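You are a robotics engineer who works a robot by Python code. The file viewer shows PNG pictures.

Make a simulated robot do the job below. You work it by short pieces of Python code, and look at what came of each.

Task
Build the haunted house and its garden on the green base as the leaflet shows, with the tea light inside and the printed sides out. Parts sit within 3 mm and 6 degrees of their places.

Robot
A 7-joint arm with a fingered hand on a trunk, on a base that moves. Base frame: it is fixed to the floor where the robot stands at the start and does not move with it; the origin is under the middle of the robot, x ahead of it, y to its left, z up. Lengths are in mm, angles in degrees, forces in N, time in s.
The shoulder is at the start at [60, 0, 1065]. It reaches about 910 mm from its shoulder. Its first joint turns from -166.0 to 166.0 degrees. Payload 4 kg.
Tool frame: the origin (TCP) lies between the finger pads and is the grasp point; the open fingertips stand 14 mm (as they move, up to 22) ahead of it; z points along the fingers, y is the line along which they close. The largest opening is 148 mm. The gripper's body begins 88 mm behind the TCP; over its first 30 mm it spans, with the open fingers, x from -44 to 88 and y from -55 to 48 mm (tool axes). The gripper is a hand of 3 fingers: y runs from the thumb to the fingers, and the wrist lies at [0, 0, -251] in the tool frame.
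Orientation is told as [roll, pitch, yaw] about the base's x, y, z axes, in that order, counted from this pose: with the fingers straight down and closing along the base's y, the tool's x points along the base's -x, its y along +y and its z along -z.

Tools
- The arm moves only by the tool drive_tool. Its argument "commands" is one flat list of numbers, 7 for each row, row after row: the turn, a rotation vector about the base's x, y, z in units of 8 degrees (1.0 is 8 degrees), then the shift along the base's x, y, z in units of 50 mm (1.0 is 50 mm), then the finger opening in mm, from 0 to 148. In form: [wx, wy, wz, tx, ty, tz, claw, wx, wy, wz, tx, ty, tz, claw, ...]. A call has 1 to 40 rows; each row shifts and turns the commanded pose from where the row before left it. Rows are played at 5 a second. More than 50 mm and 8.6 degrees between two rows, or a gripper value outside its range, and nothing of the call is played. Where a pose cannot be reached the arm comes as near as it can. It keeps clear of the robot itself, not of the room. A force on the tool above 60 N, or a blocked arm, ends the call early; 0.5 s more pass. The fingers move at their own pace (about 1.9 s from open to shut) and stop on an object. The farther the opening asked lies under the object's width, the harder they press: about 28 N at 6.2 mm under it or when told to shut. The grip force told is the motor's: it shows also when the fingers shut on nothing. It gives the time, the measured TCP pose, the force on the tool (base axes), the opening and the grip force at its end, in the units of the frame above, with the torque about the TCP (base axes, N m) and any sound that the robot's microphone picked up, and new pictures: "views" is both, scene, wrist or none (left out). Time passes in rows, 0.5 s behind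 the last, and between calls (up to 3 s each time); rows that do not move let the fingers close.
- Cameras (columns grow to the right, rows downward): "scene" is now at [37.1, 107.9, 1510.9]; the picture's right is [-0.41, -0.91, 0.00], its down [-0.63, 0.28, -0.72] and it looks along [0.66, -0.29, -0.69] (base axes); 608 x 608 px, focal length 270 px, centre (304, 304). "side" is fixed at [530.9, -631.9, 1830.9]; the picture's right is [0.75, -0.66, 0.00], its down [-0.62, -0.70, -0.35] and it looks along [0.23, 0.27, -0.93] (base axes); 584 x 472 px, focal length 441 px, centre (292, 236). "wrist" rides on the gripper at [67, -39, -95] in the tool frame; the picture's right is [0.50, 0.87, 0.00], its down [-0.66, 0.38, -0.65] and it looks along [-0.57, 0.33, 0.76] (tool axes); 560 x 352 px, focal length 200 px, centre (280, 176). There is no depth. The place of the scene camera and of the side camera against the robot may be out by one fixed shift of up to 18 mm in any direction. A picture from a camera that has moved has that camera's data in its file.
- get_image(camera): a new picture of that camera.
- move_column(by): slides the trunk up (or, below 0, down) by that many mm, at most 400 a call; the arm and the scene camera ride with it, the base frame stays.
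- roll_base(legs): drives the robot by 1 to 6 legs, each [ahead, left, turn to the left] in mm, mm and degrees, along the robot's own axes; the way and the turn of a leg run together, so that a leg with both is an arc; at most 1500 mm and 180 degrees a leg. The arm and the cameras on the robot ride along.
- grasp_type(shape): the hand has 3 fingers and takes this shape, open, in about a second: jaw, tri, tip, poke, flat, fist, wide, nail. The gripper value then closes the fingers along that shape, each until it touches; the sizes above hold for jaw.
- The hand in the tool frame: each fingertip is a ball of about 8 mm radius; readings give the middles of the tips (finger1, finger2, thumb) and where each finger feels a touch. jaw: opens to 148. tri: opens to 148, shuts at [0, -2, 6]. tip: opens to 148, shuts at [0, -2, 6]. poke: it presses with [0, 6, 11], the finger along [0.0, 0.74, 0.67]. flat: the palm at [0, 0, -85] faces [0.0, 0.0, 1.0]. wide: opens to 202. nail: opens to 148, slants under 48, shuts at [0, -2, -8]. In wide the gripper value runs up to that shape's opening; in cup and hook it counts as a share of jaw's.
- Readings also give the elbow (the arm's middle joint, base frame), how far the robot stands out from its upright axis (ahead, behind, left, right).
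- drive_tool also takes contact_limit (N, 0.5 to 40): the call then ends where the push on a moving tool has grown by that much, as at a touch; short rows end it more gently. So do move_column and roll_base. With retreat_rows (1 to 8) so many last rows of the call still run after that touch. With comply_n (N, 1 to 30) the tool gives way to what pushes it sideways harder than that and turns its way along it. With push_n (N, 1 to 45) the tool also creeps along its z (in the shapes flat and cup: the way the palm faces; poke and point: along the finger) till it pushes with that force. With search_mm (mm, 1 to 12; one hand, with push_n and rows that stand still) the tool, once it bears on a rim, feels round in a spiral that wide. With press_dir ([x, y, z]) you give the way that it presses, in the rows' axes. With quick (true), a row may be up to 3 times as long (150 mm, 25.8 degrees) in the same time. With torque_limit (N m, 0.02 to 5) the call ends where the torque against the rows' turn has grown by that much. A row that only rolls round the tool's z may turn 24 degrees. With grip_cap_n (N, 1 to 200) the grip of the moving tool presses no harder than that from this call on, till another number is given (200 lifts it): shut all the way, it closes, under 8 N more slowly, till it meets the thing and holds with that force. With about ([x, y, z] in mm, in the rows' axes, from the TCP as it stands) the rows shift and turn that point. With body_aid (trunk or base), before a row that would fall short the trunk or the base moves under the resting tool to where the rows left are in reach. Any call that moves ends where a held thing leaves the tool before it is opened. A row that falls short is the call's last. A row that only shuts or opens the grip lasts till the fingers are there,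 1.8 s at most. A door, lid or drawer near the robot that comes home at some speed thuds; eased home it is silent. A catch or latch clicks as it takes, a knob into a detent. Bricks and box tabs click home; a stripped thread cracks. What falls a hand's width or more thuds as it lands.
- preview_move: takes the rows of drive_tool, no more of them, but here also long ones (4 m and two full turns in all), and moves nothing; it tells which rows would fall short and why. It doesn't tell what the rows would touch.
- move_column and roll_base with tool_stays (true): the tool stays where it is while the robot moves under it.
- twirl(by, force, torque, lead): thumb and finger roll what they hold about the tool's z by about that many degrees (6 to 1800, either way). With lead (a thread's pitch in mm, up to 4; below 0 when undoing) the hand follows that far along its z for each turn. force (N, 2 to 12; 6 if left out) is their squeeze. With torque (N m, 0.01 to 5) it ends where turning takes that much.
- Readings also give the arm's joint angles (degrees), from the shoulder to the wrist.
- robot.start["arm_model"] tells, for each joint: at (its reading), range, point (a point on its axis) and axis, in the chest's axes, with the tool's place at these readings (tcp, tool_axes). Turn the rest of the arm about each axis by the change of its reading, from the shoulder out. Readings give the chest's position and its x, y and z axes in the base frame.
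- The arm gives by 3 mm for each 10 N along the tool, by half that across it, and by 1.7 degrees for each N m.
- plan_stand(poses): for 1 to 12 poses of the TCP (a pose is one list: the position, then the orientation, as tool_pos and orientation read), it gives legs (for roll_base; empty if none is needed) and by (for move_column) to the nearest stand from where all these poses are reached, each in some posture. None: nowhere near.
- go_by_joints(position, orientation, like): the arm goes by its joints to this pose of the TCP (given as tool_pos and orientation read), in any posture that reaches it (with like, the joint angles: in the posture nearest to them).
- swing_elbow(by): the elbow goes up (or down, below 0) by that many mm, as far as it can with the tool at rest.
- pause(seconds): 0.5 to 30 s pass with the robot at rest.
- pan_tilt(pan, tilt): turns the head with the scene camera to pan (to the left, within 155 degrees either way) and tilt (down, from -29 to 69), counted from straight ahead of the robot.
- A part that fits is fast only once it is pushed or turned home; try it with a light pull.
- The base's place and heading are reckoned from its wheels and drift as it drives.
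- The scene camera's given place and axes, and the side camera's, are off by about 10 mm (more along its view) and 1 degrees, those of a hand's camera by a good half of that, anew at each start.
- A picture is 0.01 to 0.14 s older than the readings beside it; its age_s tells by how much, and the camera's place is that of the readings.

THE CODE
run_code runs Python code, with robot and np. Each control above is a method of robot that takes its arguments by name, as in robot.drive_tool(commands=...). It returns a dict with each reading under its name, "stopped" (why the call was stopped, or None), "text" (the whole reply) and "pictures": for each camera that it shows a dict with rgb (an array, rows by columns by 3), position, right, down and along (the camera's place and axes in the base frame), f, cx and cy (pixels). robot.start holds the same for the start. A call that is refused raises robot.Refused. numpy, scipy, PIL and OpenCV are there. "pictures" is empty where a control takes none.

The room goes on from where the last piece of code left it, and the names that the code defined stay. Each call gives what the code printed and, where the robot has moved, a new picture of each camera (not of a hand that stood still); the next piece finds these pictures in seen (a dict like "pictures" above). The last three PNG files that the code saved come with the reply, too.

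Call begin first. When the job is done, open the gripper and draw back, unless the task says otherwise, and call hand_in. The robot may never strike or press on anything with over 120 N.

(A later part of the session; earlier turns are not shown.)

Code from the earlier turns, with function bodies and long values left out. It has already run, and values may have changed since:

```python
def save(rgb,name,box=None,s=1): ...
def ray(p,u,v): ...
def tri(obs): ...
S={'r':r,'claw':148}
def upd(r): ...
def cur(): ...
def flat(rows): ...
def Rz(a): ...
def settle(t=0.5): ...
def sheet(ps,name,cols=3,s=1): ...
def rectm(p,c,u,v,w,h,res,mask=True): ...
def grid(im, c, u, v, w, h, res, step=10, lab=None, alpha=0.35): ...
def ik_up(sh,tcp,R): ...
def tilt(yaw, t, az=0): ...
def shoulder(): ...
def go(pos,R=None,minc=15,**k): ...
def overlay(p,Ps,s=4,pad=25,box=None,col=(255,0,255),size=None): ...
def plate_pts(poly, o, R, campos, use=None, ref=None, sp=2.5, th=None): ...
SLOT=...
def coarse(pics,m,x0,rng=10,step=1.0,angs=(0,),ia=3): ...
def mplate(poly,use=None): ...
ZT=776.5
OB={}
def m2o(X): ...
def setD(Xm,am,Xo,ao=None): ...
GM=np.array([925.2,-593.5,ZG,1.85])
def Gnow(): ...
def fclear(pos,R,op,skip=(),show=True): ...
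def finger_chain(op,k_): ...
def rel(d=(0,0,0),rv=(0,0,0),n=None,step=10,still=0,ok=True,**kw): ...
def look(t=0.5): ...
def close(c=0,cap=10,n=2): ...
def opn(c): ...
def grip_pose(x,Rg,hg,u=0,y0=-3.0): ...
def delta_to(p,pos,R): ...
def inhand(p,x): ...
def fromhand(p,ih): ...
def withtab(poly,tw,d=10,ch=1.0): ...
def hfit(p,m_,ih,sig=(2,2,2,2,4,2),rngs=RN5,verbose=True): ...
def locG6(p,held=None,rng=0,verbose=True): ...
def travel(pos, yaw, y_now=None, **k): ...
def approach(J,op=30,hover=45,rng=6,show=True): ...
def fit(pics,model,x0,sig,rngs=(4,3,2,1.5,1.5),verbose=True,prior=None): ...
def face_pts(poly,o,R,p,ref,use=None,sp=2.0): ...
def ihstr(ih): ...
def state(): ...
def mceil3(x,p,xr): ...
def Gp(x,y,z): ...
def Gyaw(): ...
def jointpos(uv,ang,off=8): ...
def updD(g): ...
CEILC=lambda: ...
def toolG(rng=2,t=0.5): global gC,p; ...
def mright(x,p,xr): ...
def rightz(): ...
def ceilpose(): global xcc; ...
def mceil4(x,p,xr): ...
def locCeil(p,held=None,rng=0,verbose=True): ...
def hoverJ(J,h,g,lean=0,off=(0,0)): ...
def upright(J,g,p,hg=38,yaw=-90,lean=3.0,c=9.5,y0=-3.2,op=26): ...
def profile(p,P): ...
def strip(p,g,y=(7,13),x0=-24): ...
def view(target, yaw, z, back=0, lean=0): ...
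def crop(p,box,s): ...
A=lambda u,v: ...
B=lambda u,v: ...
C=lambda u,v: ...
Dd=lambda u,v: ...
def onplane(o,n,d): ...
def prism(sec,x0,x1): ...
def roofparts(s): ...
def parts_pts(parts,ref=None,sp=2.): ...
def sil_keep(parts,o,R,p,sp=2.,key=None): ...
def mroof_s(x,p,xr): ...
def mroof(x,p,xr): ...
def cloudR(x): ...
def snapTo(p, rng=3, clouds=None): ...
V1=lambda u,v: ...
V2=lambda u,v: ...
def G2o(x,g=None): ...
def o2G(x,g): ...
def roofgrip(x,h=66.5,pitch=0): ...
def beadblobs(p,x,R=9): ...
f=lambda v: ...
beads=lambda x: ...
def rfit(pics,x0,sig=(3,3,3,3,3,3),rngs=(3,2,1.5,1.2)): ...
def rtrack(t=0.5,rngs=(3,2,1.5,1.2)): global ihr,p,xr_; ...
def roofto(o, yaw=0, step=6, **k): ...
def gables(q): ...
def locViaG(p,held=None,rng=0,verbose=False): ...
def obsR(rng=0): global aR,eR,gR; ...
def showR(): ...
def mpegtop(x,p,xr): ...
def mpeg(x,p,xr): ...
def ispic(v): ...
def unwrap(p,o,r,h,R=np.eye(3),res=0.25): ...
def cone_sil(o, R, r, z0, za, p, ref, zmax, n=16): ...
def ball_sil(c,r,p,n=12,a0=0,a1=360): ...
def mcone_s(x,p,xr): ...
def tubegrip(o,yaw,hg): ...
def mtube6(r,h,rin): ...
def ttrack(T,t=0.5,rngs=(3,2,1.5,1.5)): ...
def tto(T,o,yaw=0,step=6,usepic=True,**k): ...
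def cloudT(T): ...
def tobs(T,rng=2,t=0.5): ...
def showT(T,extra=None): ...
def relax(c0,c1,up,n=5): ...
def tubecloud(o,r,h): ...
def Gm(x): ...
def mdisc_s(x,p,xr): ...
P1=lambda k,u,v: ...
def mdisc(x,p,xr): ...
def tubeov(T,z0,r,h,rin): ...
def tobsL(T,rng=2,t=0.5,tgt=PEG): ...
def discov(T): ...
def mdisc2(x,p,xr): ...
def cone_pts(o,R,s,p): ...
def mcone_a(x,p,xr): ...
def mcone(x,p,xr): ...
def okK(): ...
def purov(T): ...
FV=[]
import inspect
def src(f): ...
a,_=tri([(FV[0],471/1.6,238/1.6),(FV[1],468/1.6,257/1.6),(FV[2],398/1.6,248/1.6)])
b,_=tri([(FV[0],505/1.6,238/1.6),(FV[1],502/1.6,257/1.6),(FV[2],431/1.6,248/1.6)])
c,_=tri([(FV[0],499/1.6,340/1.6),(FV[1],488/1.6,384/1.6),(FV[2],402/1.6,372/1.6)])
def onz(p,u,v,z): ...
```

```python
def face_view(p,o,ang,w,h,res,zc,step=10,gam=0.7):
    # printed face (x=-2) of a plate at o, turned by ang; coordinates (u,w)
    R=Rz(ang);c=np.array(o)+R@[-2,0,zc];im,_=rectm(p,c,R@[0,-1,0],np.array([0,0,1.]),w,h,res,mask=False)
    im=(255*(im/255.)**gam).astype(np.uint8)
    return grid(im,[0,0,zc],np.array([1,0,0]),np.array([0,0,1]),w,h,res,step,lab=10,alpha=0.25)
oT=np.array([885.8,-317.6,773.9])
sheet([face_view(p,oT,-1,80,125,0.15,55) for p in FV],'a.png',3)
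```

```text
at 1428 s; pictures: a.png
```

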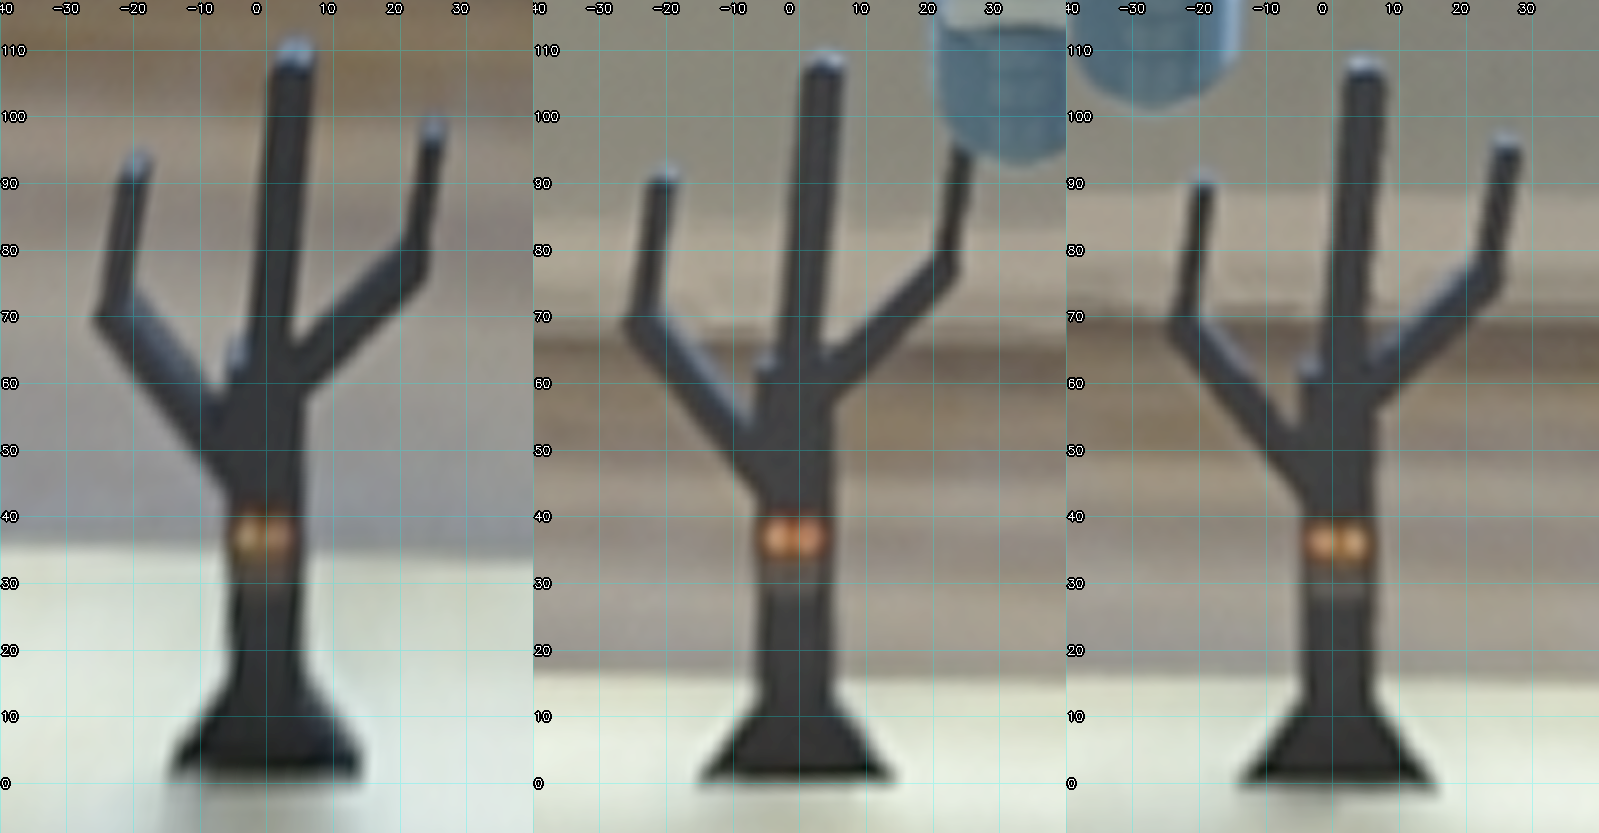

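```python
TREE=[(-15,0),(15,0),(5.6,12),(5.6,56.5),(24,75),(28,95),(24.3,96),(20.5,78),(3.6,63),(7,106),(1,106),(-2.5,62),(-5.6,62),(-5.6,52),(-20.5,69),(-18,89),(-22,90),(-25,68),(-5.6,43),(-5.6,12)]
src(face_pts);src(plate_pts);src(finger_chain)
g=Gnow();print(g)
for hg in(50,58,75):
  for op in(4,22):
    x=np.r_[Gp(-40,-178,0),g[3],0,0];gp,gR=grip_pose(x,tilt(90,0),hg,-1)
    w={}
    for dz in np.arange(0,160,10):
        for k,v in fclear(gp+[0,0,dz],gR,op,show=False).items(): w[k]=min(w.get(k,99),v)
    print(hg,op,gp,ik_up(shoulder(),gp,gR)[2],w)
x=np.r_[oT,-1,0,0];gp,gR=grip_pose(x,tilt(90,0),52,-1);print(gp,ik_up(shoulder(),gp,gR)[2],shoulder())
for k in('orangeT','discT','purpleT','coneT'):
    Q=(OB[k]-GM[:3])@Rz(GM[3]);print(k,Q.min(0),Q.max(0))
```

```text
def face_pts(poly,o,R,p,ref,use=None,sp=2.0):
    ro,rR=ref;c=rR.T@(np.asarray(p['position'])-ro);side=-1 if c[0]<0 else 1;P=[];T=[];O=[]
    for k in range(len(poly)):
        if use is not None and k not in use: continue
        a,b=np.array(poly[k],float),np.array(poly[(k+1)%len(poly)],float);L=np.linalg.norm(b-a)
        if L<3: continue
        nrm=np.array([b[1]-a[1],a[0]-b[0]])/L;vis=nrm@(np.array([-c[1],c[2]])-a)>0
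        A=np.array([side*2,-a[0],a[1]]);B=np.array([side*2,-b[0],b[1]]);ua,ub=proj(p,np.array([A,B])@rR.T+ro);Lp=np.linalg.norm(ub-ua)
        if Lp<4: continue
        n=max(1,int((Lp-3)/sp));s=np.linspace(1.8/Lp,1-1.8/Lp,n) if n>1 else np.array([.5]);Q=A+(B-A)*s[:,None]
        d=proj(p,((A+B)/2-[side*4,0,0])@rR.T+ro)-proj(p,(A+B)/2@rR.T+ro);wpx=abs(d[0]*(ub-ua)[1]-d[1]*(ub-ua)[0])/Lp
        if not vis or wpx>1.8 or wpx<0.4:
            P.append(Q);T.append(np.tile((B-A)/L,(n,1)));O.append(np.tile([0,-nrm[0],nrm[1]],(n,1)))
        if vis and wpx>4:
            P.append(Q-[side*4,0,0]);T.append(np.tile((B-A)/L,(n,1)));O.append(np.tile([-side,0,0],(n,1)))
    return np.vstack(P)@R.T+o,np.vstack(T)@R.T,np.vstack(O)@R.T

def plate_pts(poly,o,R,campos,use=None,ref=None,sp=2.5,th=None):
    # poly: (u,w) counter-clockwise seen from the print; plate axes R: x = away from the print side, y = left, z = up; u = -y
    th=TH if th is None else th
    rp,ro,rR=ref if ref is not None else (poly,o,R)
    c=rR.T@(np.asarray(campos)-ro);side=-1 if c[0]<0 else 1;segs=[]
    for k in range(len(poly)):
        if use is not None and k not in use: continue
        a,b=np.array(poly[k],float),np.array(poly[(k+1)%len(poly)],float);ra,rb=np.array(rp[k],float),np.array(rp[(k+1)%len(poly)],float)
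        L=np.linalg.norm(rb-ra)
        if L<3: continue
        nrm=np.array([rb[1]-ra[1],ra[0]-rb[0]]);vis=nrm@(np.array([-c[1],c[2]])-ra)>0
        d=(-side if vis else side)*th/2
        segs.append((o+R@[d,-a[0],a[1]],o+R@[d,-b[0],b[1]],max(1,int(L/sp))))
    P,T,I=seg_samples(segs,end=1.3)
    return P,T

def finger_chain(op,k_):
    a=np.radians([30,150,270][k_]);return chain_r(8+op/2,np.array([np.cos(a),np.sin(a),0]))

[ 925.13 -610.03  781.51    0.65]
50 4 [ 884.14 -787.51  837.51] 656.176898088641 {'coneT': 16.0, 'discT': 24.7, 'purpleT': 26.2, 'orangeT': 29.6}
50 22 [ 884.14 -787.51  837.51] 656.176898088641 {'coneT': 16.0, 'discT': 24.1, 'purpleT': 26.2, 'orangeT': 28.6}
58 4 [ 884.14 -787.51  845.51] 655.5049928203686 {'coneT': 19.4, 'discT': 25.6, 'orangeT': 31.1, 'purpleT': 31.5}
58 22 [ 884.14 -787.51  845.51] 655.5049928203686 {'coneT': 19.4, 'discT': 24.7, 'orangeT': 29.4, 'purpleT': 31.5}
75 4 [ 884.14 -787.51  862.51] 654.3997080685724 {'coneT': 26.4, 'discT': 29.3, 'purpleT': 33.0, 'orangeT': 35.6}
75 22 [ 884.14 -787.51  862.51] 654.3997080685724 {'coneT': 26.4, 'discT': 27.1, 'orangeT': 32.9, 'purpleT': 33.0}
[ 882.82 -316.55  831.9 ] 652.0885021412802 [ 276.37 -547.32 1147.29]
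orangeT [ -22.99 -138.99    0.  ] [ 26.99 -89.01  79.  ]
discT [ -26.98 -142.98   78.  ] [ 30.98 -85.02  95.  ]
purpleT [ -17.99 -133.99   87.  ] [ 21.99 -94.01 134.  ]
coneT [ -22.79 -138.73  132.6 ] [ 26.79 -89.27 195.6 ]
at 1428 s; pictures: none, as the robot has not moved
```

```python
go(cur()[0]+[0,0,40],tilt(-30,0))
travel([850,-316,970],89,claw=40)
JT=dict(name='tree',key='tree',xm=np.array([879.,-301,ZT]),poly0=TREE,poly=withtab(TREE,16.1),RG=tilt(90,0),hg=53,u=-0.5,slot=SLOT['tree'],flip=0,loc=locG6)
print(list(OB))
x=approach(JT,op=40,hover=75,rng=6);print(x,fit.info['sd'],fit.info['inl'],fit.info['n'])
print(S['r']['joint angles'])
```

```text
['tree', 'gate', 'fenceA', 'fenceB', 'tomb', 'cat', 'pumpkin', 'tea', 'back', 'sideL', 'sideR', 'front', 'ceil', 'gback', 'gfront', 'roof', 'orangeT', 'discT', 'purpleT', 'coneT']
finger clearance {'gate': 81.7}
fit [ 882.39 -317.11  776.5    -2.28   -0.05   -0.11] sd [0.16 0.31 0.47 0.25 0.13 0.17] n 163 inl 0.84 med 0.22
[ 882.39 -317.11  776.5    -2.28   -0.05   -0.11] [0.16 0.31 0.47 0.25 0.13 0.17] 0.8404907975460123 163
[-11.1, 74.5, 40.0, 37.7, -39.7, 76.1, -145.1]
at 1435 s; pictures: scene, wrist, side, a.png
```

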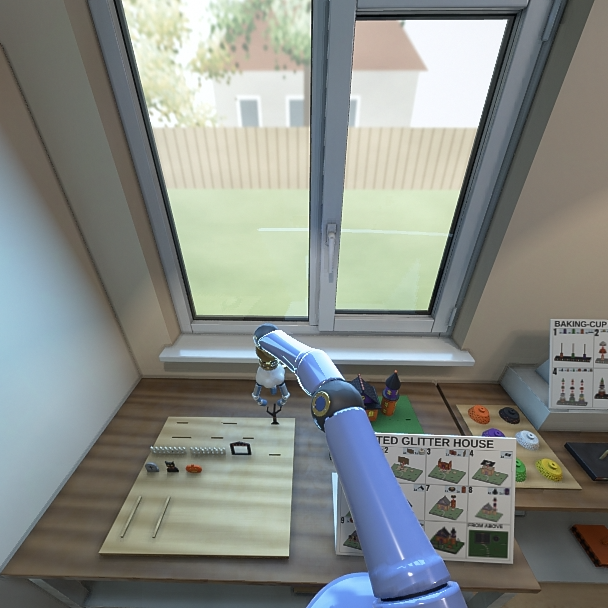

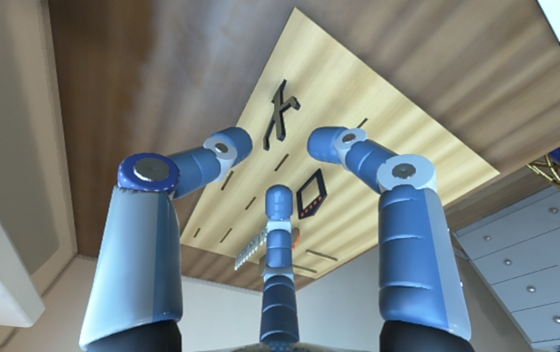

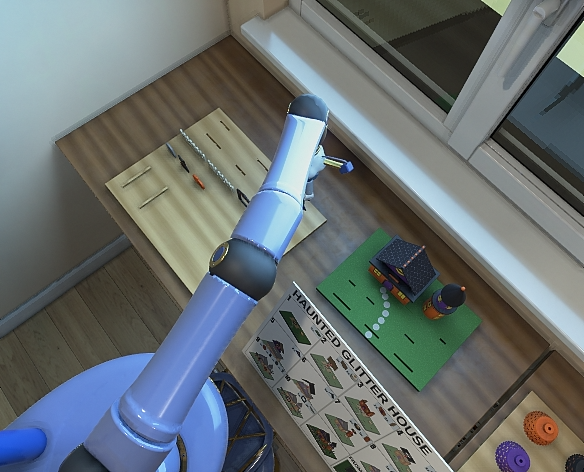

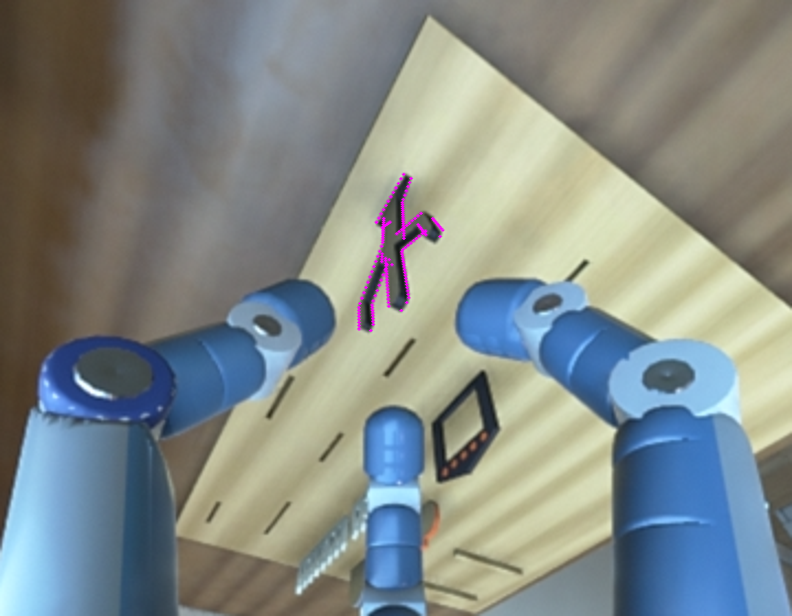

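```python
J=JT;x=J['x0'].copy();x[3]=-2.0
gp,gR=grip_pose(x,J['RG'],J['hg'],J['u'],-2.8)
d,rv=delta_to(J['p0'],gp+[0,0,75],gR);print(d,rv);rel(d,rv)
rel([0,0,-50],step=4,contact_limit=2,ok=False)
p=look();x=fit([p],J['m0'],x,[3,3,.5,.7,1,.3],rngs=(3,2,1.5,1.5));J.update(x0=x,p0=p)
print(delta_to(p,*grip_pose(x,J['RG'],J['hg'],J['u'],-2.8)))
save(np.hstack([overlay(p,J['m0'](x,p,x)[0],s=4.5,box=[210,40,370,260]),overlay(p,np.zeros((1,3)),s=4.5,box=[210,40,370,260])]),'a.png')
```

```text
[-1.36 -0.37  0.04] [-0.01  0.08 -0.11]
fit [ 883.16 -317.62  776.6    -2.29    0.06   -0.28] sd [0.16 0.35 0.46 0.24 0.12 0.2 ] n 147 inl 0.87 med 0.21
(array([ -0.29,  -0.34, -26.07]), array([-0.  ,  0.06,  0.04]))
at 1439 s; pictures: scene, wrist, side, a.png
```

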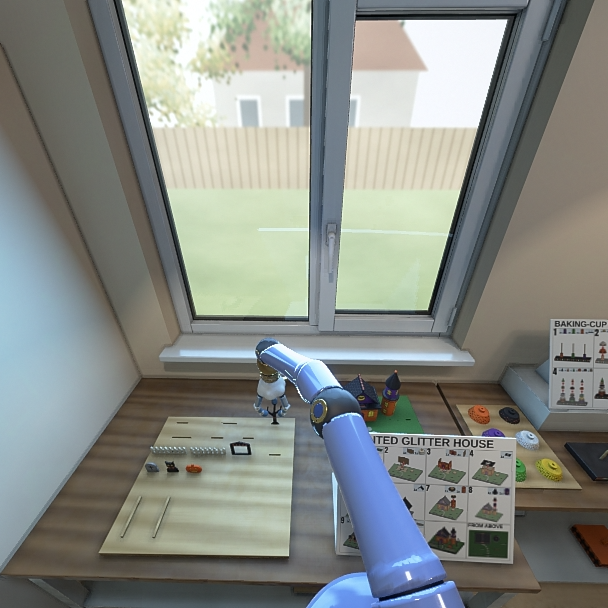

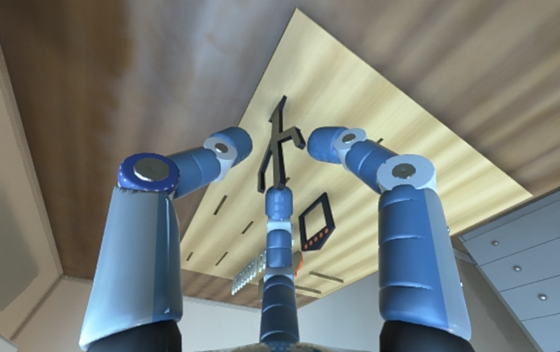

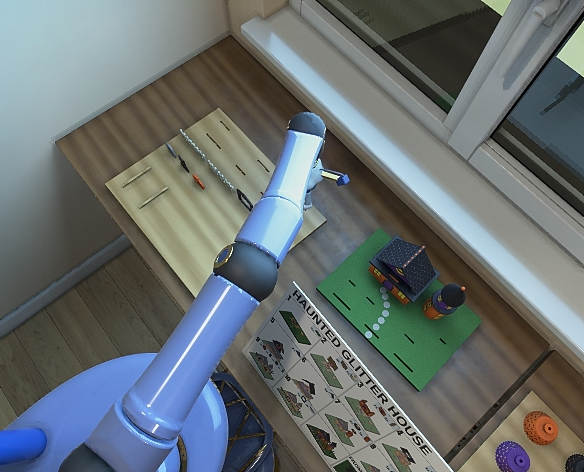

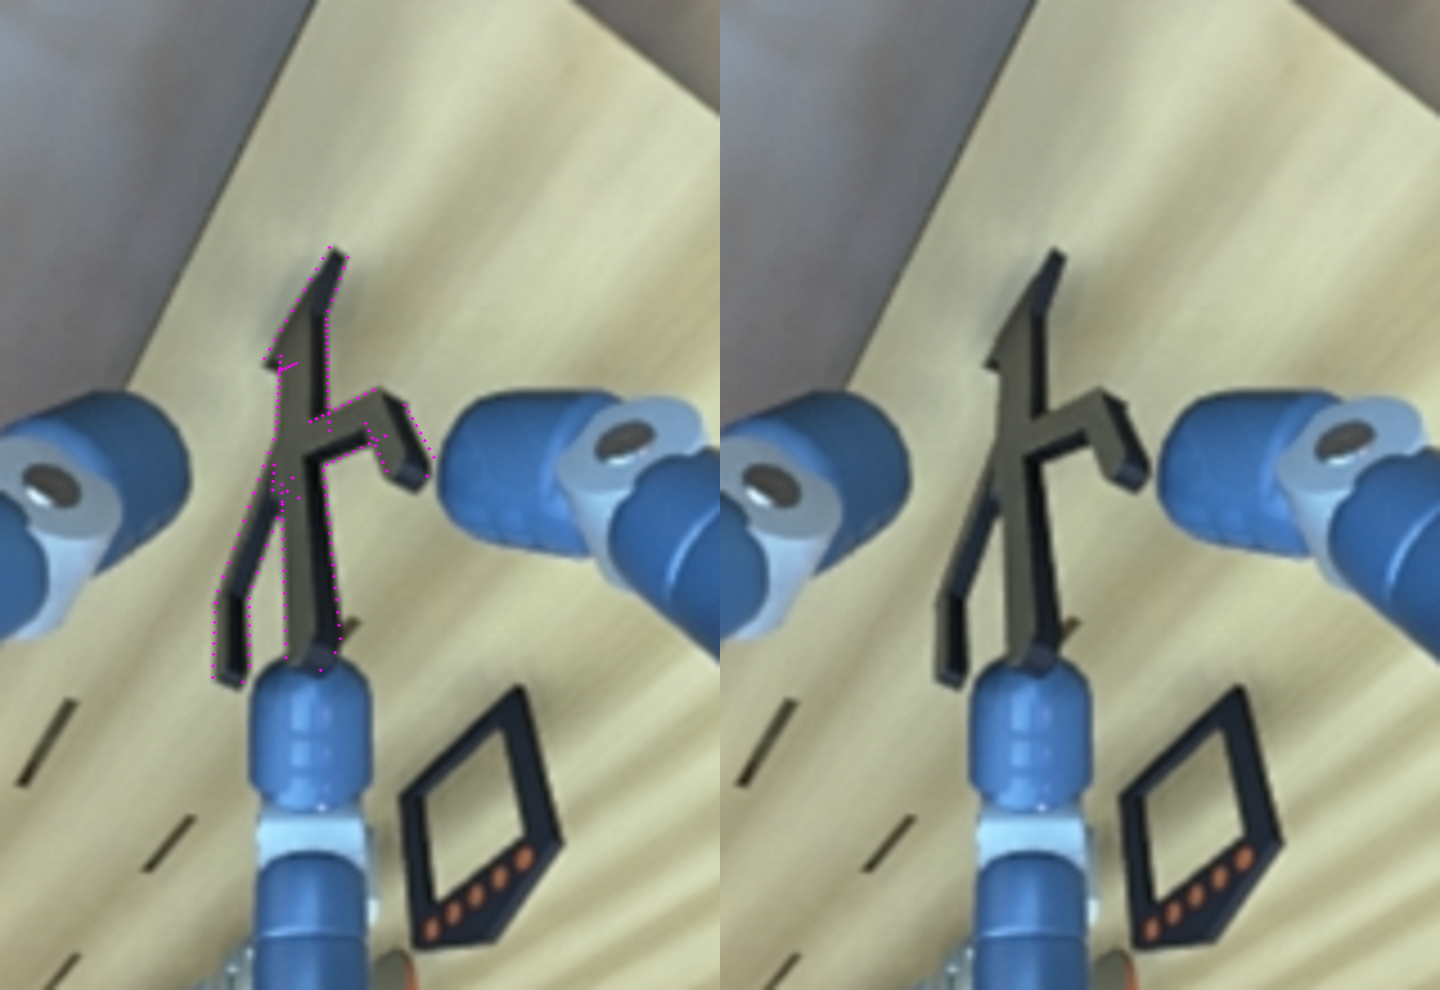

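```python
J.update(hg=82,u=2.1,y0=-1.0)
x,p,m0=J['x0'],J['p0'],J['m0'];setD(J['xm'],-1.05,x[:3])
f=lambda x:grip_pose(x,J['RG'],J['hg'],J['u'],J['y0'])
d,rv=delta_to(p,*f(x));print(d,rv);rel(d,step=2)
opn(22)
for it in range(3):
    p=look();x=fit([p],m0,x,[2,2,.7,.5,1,.2],rngs=(3,2,1.5,1.5));d,rv=delta_to(p,*f(x));print(d,rv)
    if np.hypot(d[0],d[1])<0.6 and abs(d[2])<1.5: break
    rel(d*0.8)
J['x1']=x;J['p1']=p
close(0,10);ih=inhand(p,x);print(ihstr(ih))
p2=look();x2=fit([p2],m0,x,[1,1,.5,2,2,1],rngs=(3,2,1.5,1.5))
save(np.hstack([overlay(p,m0(x,p,x)[0],s=4.5,box=[210,40,370,260]),overlay(p2,m0(x2,p2,x2)[0],s=4.5,box=[210,40,370,260])]),'a.png')
```

```text
drift [  2.09 -15.99  -1.2 ]
[ 1.41 -3.01  2.93] [-0.    0.06  0.04]
fit [ 883.78 -317.69  776.64   -2.4    -0.05   -0.25] sd [0.18 0.37 0.62 0.28 0.12 0.17] n 108 inl 0.94 med 0.13
[ 0.8  -0.41  2.  ] [ 0.06  0.15 -0.  ]
fit [ 881.79 -317.66  777.     -2.63    0.1    -0.26] sd [0.19 0.38 0.62 0.29 0.13 0.17] n 107 inl 0.93 med 0.15
[-0.7   0.88 -0.57] [ 0.1   0.01 -0.22]
fit [ 882.95 -315.88  777.09   -2.68   -0.61   -0.31] sd [0.19 0.41 0.65 0.35 0.16 0.18] n 96 inl 0.65 med 0.39
[0.34 1.9  0.83] [ 0.06  0.09 -0.27]
open 2.7 gf 7.0 tips [[8.1, 6.2, 5.6], [-6.5, 2.9, 6.2], [-0.6, -9.3, 5.5]] F [-0.08, -0.02, 0.42] ['touch: [[5.8, 0.3, 5.3], [-0.9, 0.8, 5.6], [-0.2, -3.9, 5.4]]']
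in hand [-4.1  -1.13 87.17] tilt 0.52 roll -0.25 yaw -0.27
fit [ 883.1  -316.99  776.93   -1.42   -0.23   -1.15] sd [0.17 0.39 0.48 0.58 0.21 0.24] n 71 inl 0.85 med 0.18
at 1447 s; pictures: scene, wrist, side, a.png
```

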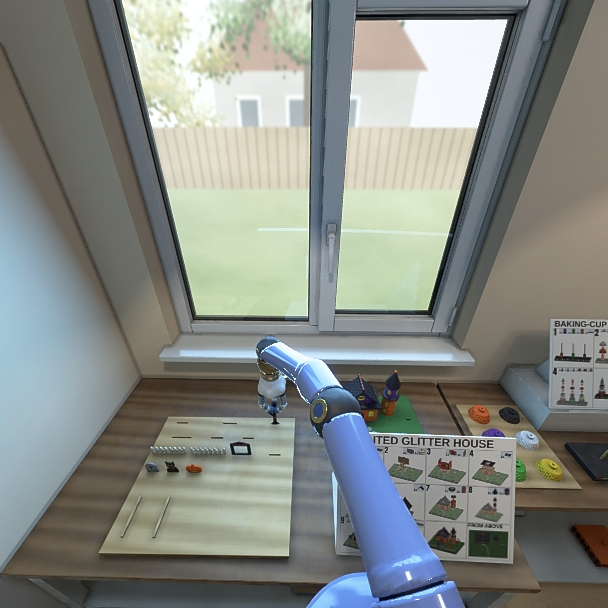

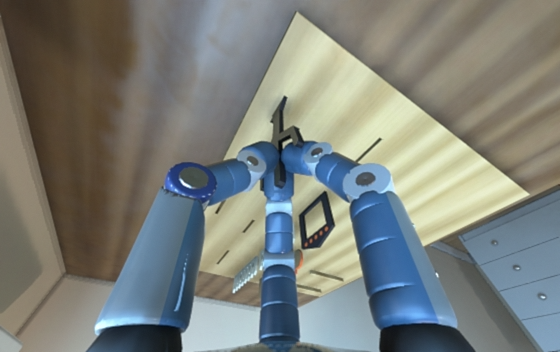

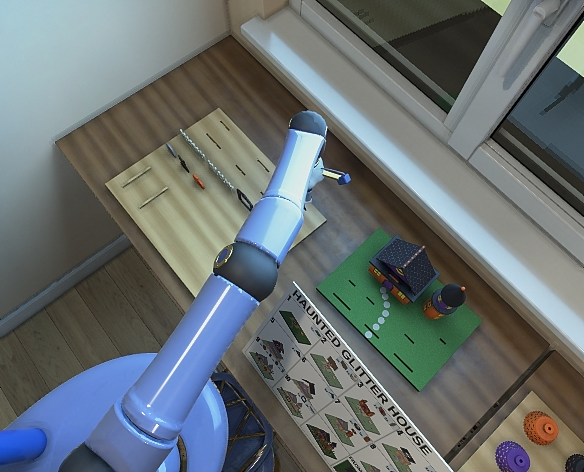

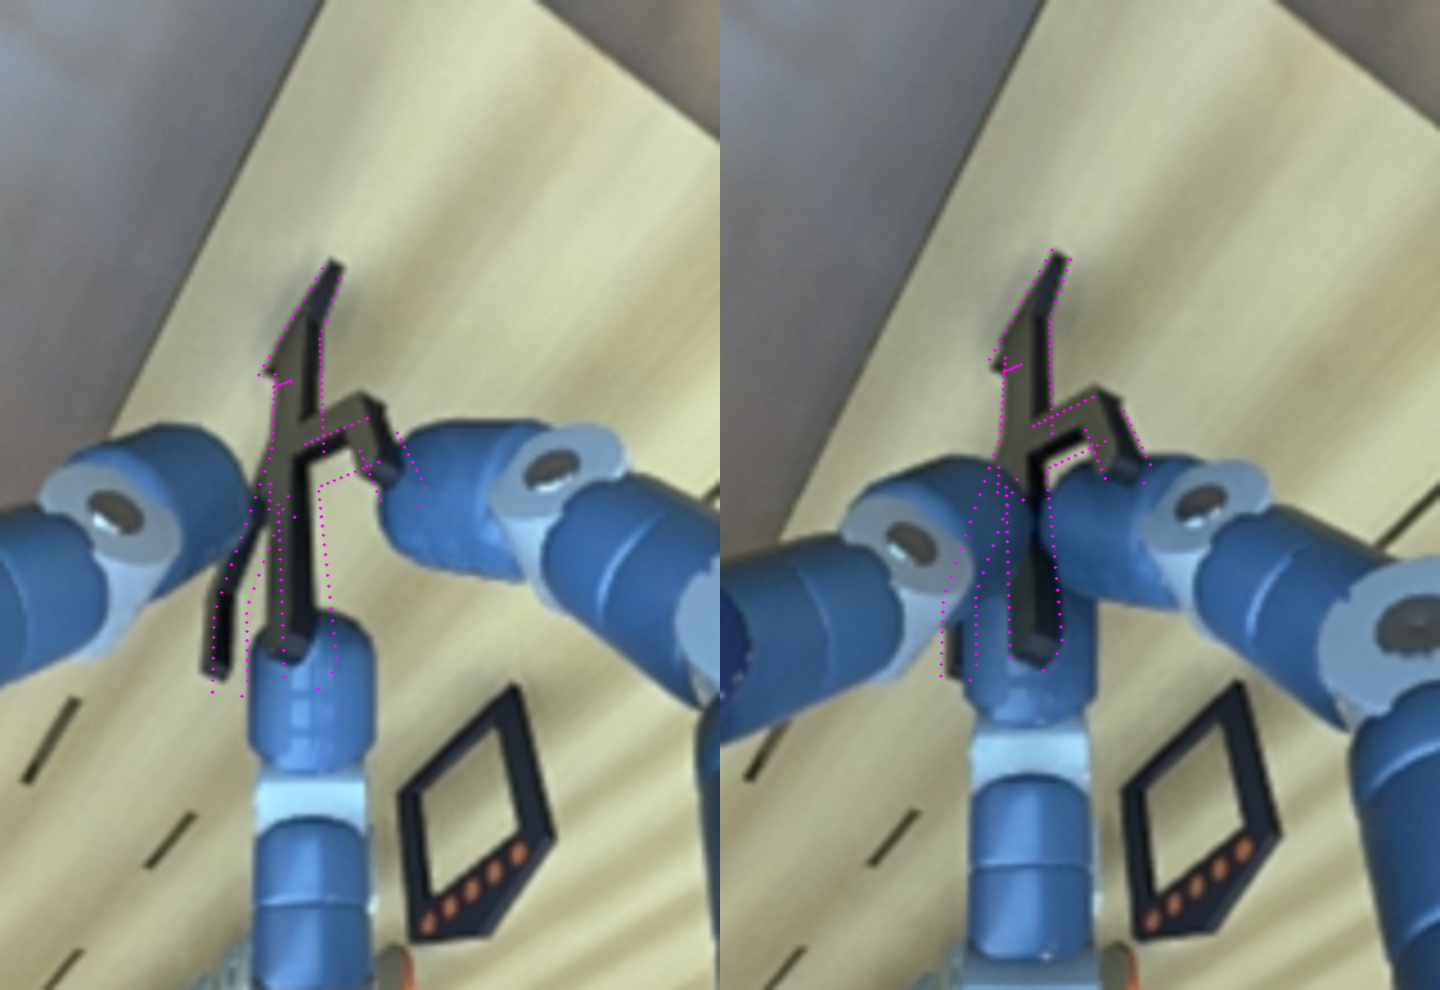

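```python
S['claw']=18;upd(robot.drive_tool(commands=flat([[0]*6+[c] for c in np.linspace(6,18,4)])));settle(0.5)
rel([0.3,-2.4,0],step=1.2);settle(0.5)
upd(robot.drive_tool(commands=flat([[0]*6+[c] for c in np.linspace(16,6,5)])));
close(0,10)
p2=look();x2=fit([p2],m0,x2,[2,2,.5,2,2,1],rngs=(4,3,2,1.5,1.5));ih=inhand(p2,x2);print(ihstr(ih))
save(np.hstack([overlay(p2,m0(x2,p2,x2)[0],s=4.5,box=[210,40,370,260]),overlay(p2,np.zeros((1,3)),s=4.5,box=[210,40,370,260])]),'a.png')
```

```text
open 10.9 gf 10.0 tips [[8.0, 3.6, 3.0], [-7.3, 4.0, 3.5], [-0.1, -9.3, 4.5]] F [0.41, -0.04, 0.43] ['touch: [[3.9, -0.8, 2.9], [-2.7, -0.4, 3.6], [-0.1, -4.1, 3.9]]']
fit [ 881.91 -318.43  776.92   -0.54    0.93   -0.52] sd [0.19 0.46 0.49 0.51 0.19 0.3 ] n 77 inl 0.87 med 0.22
in hand [-2.05 -0.46 87.91] tilt -0.93 roll -0.50 yaw 1.76
at 1455 s; pictures: scene, wrist, side, a.png
```

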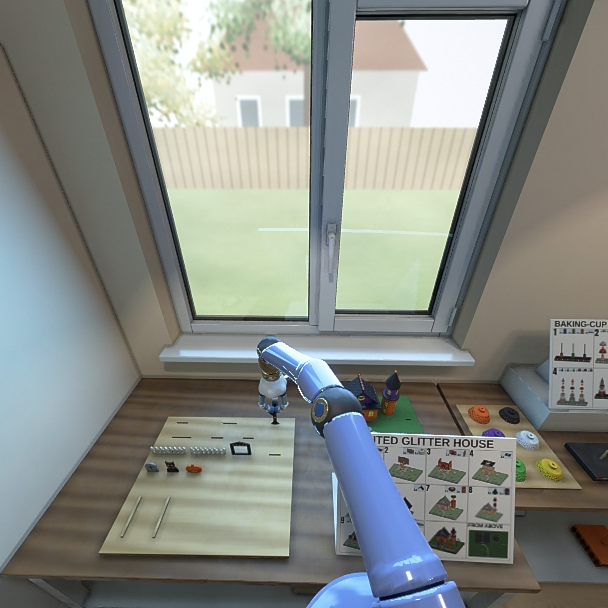

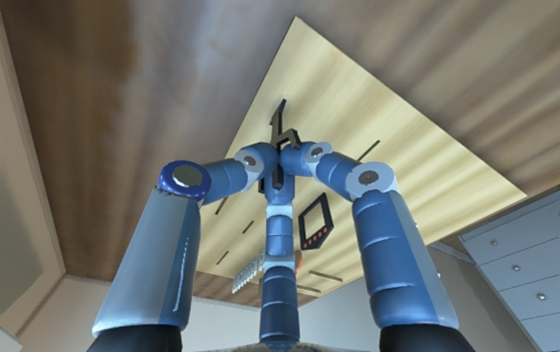

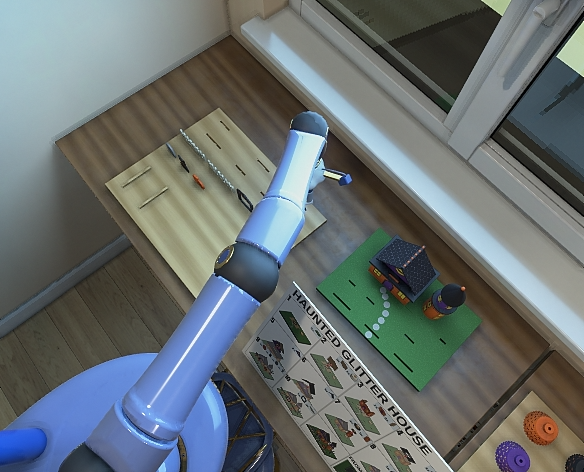

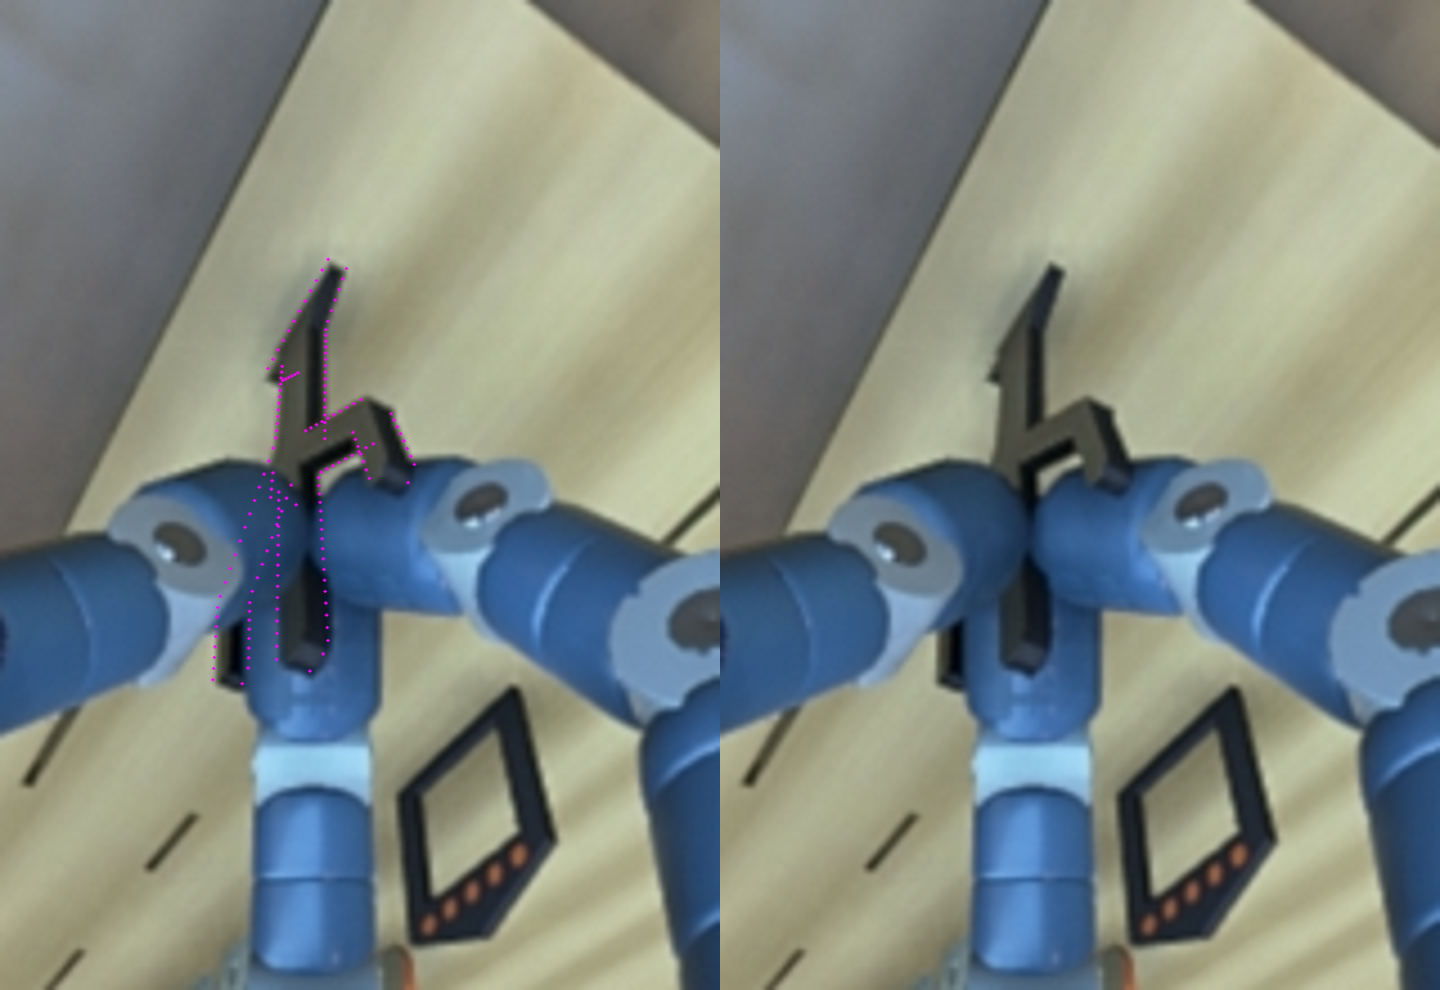

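```python
r=rel([0,0,16],step=1.5,contact_limit=5,ok=False);pa=look();state()
rel([0,0,30],step=5)
J['m']=mplate(J['poly']);p=look();x=fromhand(p,ih)
x=coarse([p],J['m'],x,rng=3,step=0.5);x,J['ih']=hfit(p,J['m'],inhand(p,x),sig=(1.5,1.5,1.5,2,2,1.5),rngs=(3,2,1.5,1.5));J['p']=p
del OB['tree']
save(np.hstack([overlay(pa,np.zeros((1,3)),s=5,box=[235,50,345,240]),overlay(p,J['m'](x,p,x)[0],s=5,box=[235,50,345,240]),overlay(p,np.zeros((1,3)),s=5,box=[235,50,345,240])]),'a.png')
```

```text
open 10.2 gf 10.2 tips [[8.0, 3.6, 3.0], [-6.5, 4.3, 3.6], [0.6, -9.9, 4.5]] ['touch: [[4.0, 0.2, 3.2], [-2.2, -0.1, 3.2], [-0.3, -4.7, 4.2]]'] F [-0.18, 0.04, -0.1] []
fit [ 880.97 -317.79  825.18    0.05    1.96   -0.78] sd [0.29 0.65 1.24 0.49 0.18 0.31] n 76 inl 0.87 med 0.12
   in hand [-1.11  0.75 87.59] tilt -2.05 roll -0.91 yaw 2.43
at 1460 s; pictures: scene, wrist, side, a.png
```

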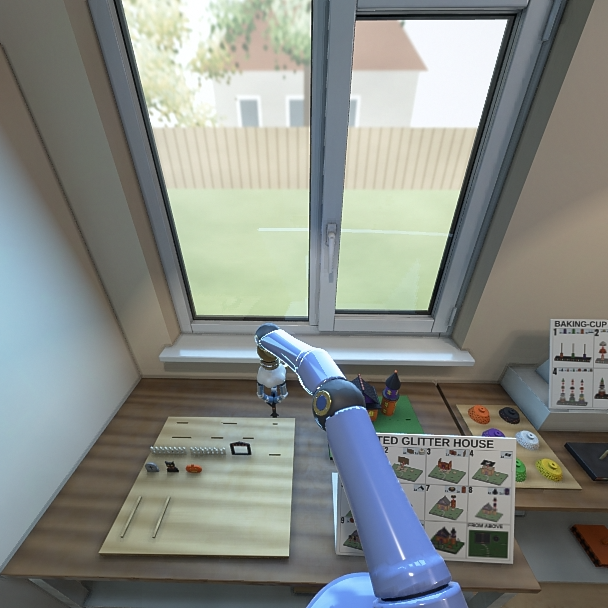

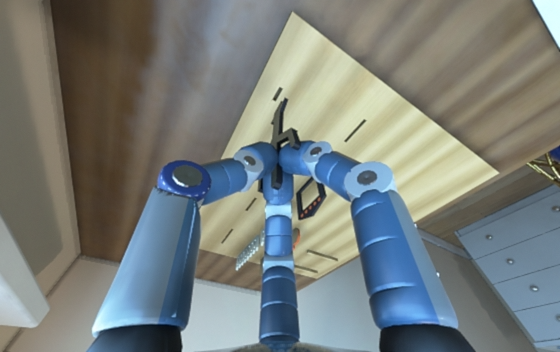

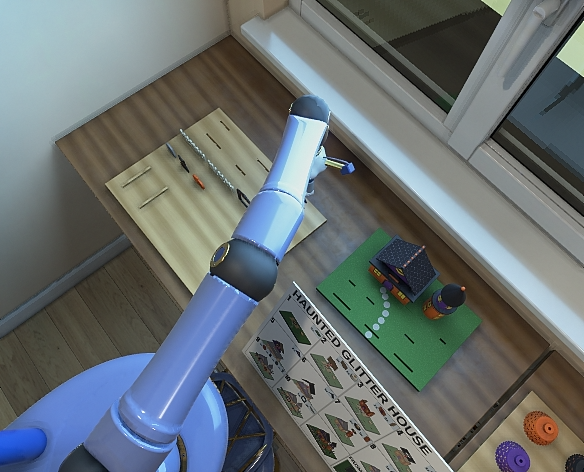

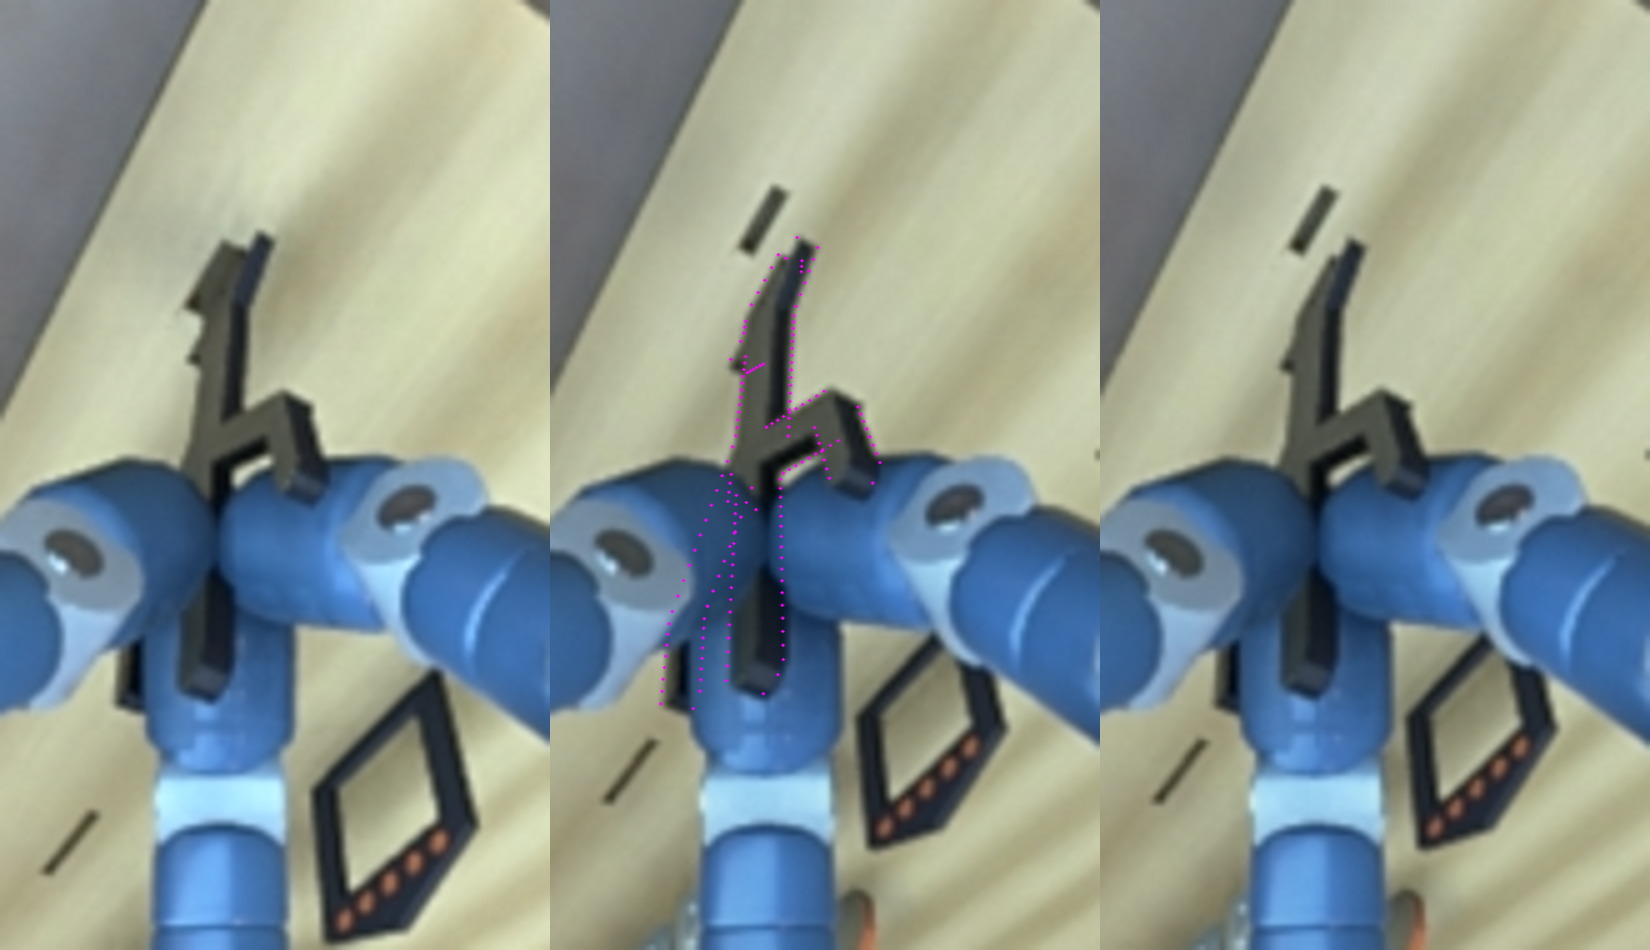

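```python
go([870,-318,975],step=12)
go([810,-330,985],step=14)
travel([800,-330,990],-268,y_now=88,step=14,ang=5)
state();p=look();x,ih2=hfit(p,J['m'],J['ih'],sig=(1.5,1.5,1.5,2,2,1.5),rngs=(3,2,1.5,1.5));print(S['r']['joint angles'])
save(np.hstack([overlay(p,J['m'](x,p,x)[0],s=5,box=[235,50,345,240]),overlay(p,np.zeros((1,3)),s=5,box=[235,50,345,240])]),'a.png')
```

```text
open 9.2 gf 9.7 tips [[7.6, 3.8, 4.1], [-6.3, 2.8, 4.0], [0.2, -10.9, 3.0]] ['touch: [[3.9, -1.4, 4.1], [-1.5, -0.5, 4.3], [0.9, -3.8, 3.9]]'] F None []
fit [ 799.92 -335.24  901.35    8.25    1.86   -2.75] sd [0.34 0.65 1.2  0.45 0.17 0.35] n 85 inl 0.86 med 0.22
   in hand [ 1.58  0.48 88.55] tilt -1.7 roll -2.57 yaw 6.05
[-54.0, 58.0, -57.1, 72.8, 47.6, 73.4, 173.1]
at 1479 s; pictures: scene, wrist, side, a.png
```

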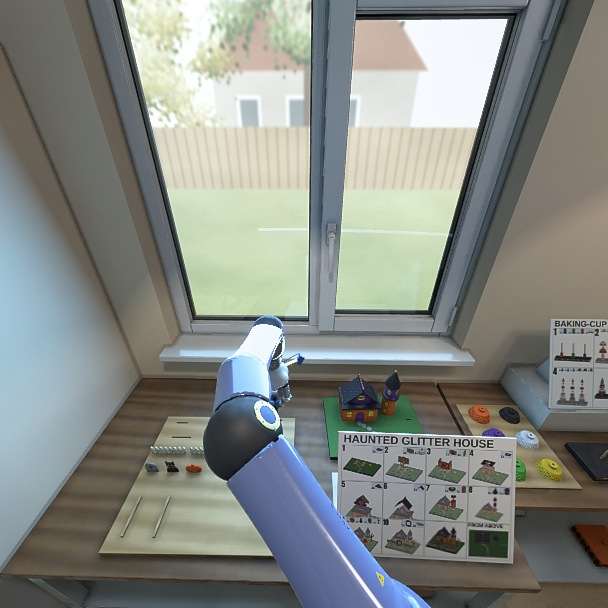

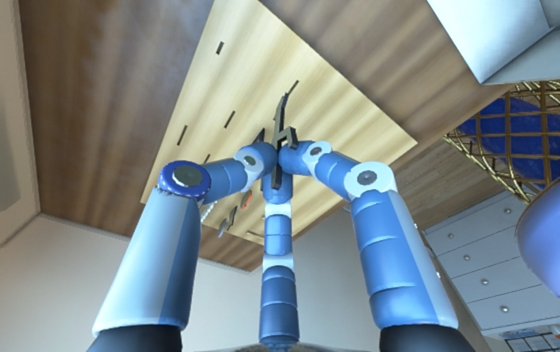

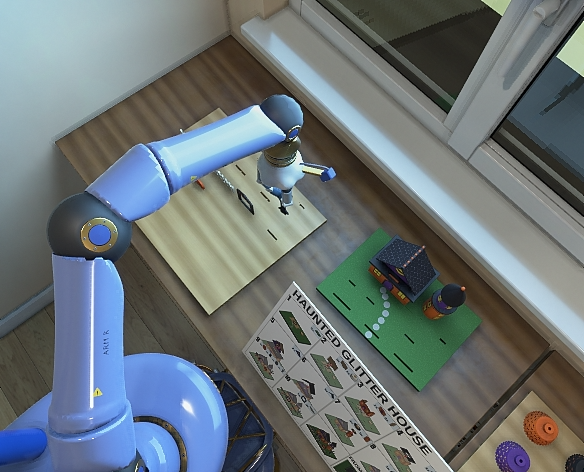

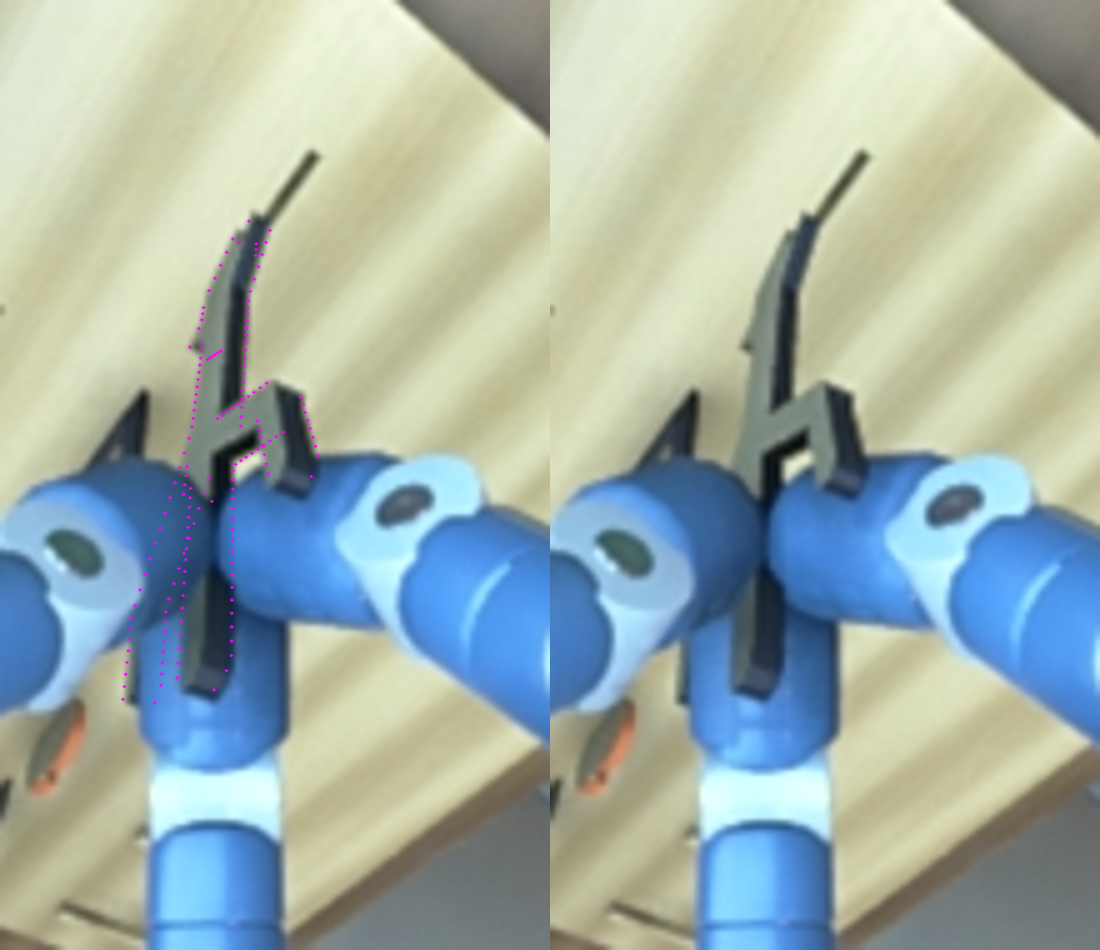

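```python
ihc=ih2
for k in range(3):
    p=look(2.0);x,ihc=hfit(p,J['m'],ihc,sig=(1.5,1.5,1.5,2,2,1.5),rngs=(3,2,1.5,1.5),verbose=False);print(ihstr(ihc),'inl %.2f'%fit.info['inl']);state()
```

```text
in hand [ 2.09  1.13 88.64] tilt -1.91 roll -2.82 yaw 9.33 inl 0.82
open 9.9 gf 7.6 tips [[9.4, 3.3, 3.4], [-7.4, 4.0, 3.5], [0.2, -10.9, 3.0]] ['touch: [[5.6, -1.3, 2.9], [-2.4, 1.3, 4.0], [0.7, -4.3, 4.6]]'] F [-0.11, -0.01, -0.08] []
in hand [ 2.51  2.2  88.57] tilt -2.59 roll -3.07 yaw 9.74 inl 0.78
open 8.3 gf 8.5 tips [[8.5, 4.2, 4.1], [-7.4, 4.0, 3.5], [-0.1, -9.2, 5.1]] ['touch: [[4.9, -1.2, 3.5], [-2.8, 1.2, 4.7], [1.1, -3.8, 4.5]]'] F [0.23, -0.02, -0.19] []
in hand [ 2.57  2.2  88.59] tilt -2.59 roll -3.09 yaw 9.77 inl 0.79
open 8.3 gf 8.3 tips [[8.5, 4.2, 4.1], [-7.4, 4.0, 3.5], [-0.1, -9.2, 5.1]] ['touch: [[5.0, -0.8, 4.6], [-3.3, 0.9, 4.8], [1.1, -4.2, 5.3]]'] F [0.0, 0.01, -0.1] []
at 1485 s; pictures: scene, wrist, side
```

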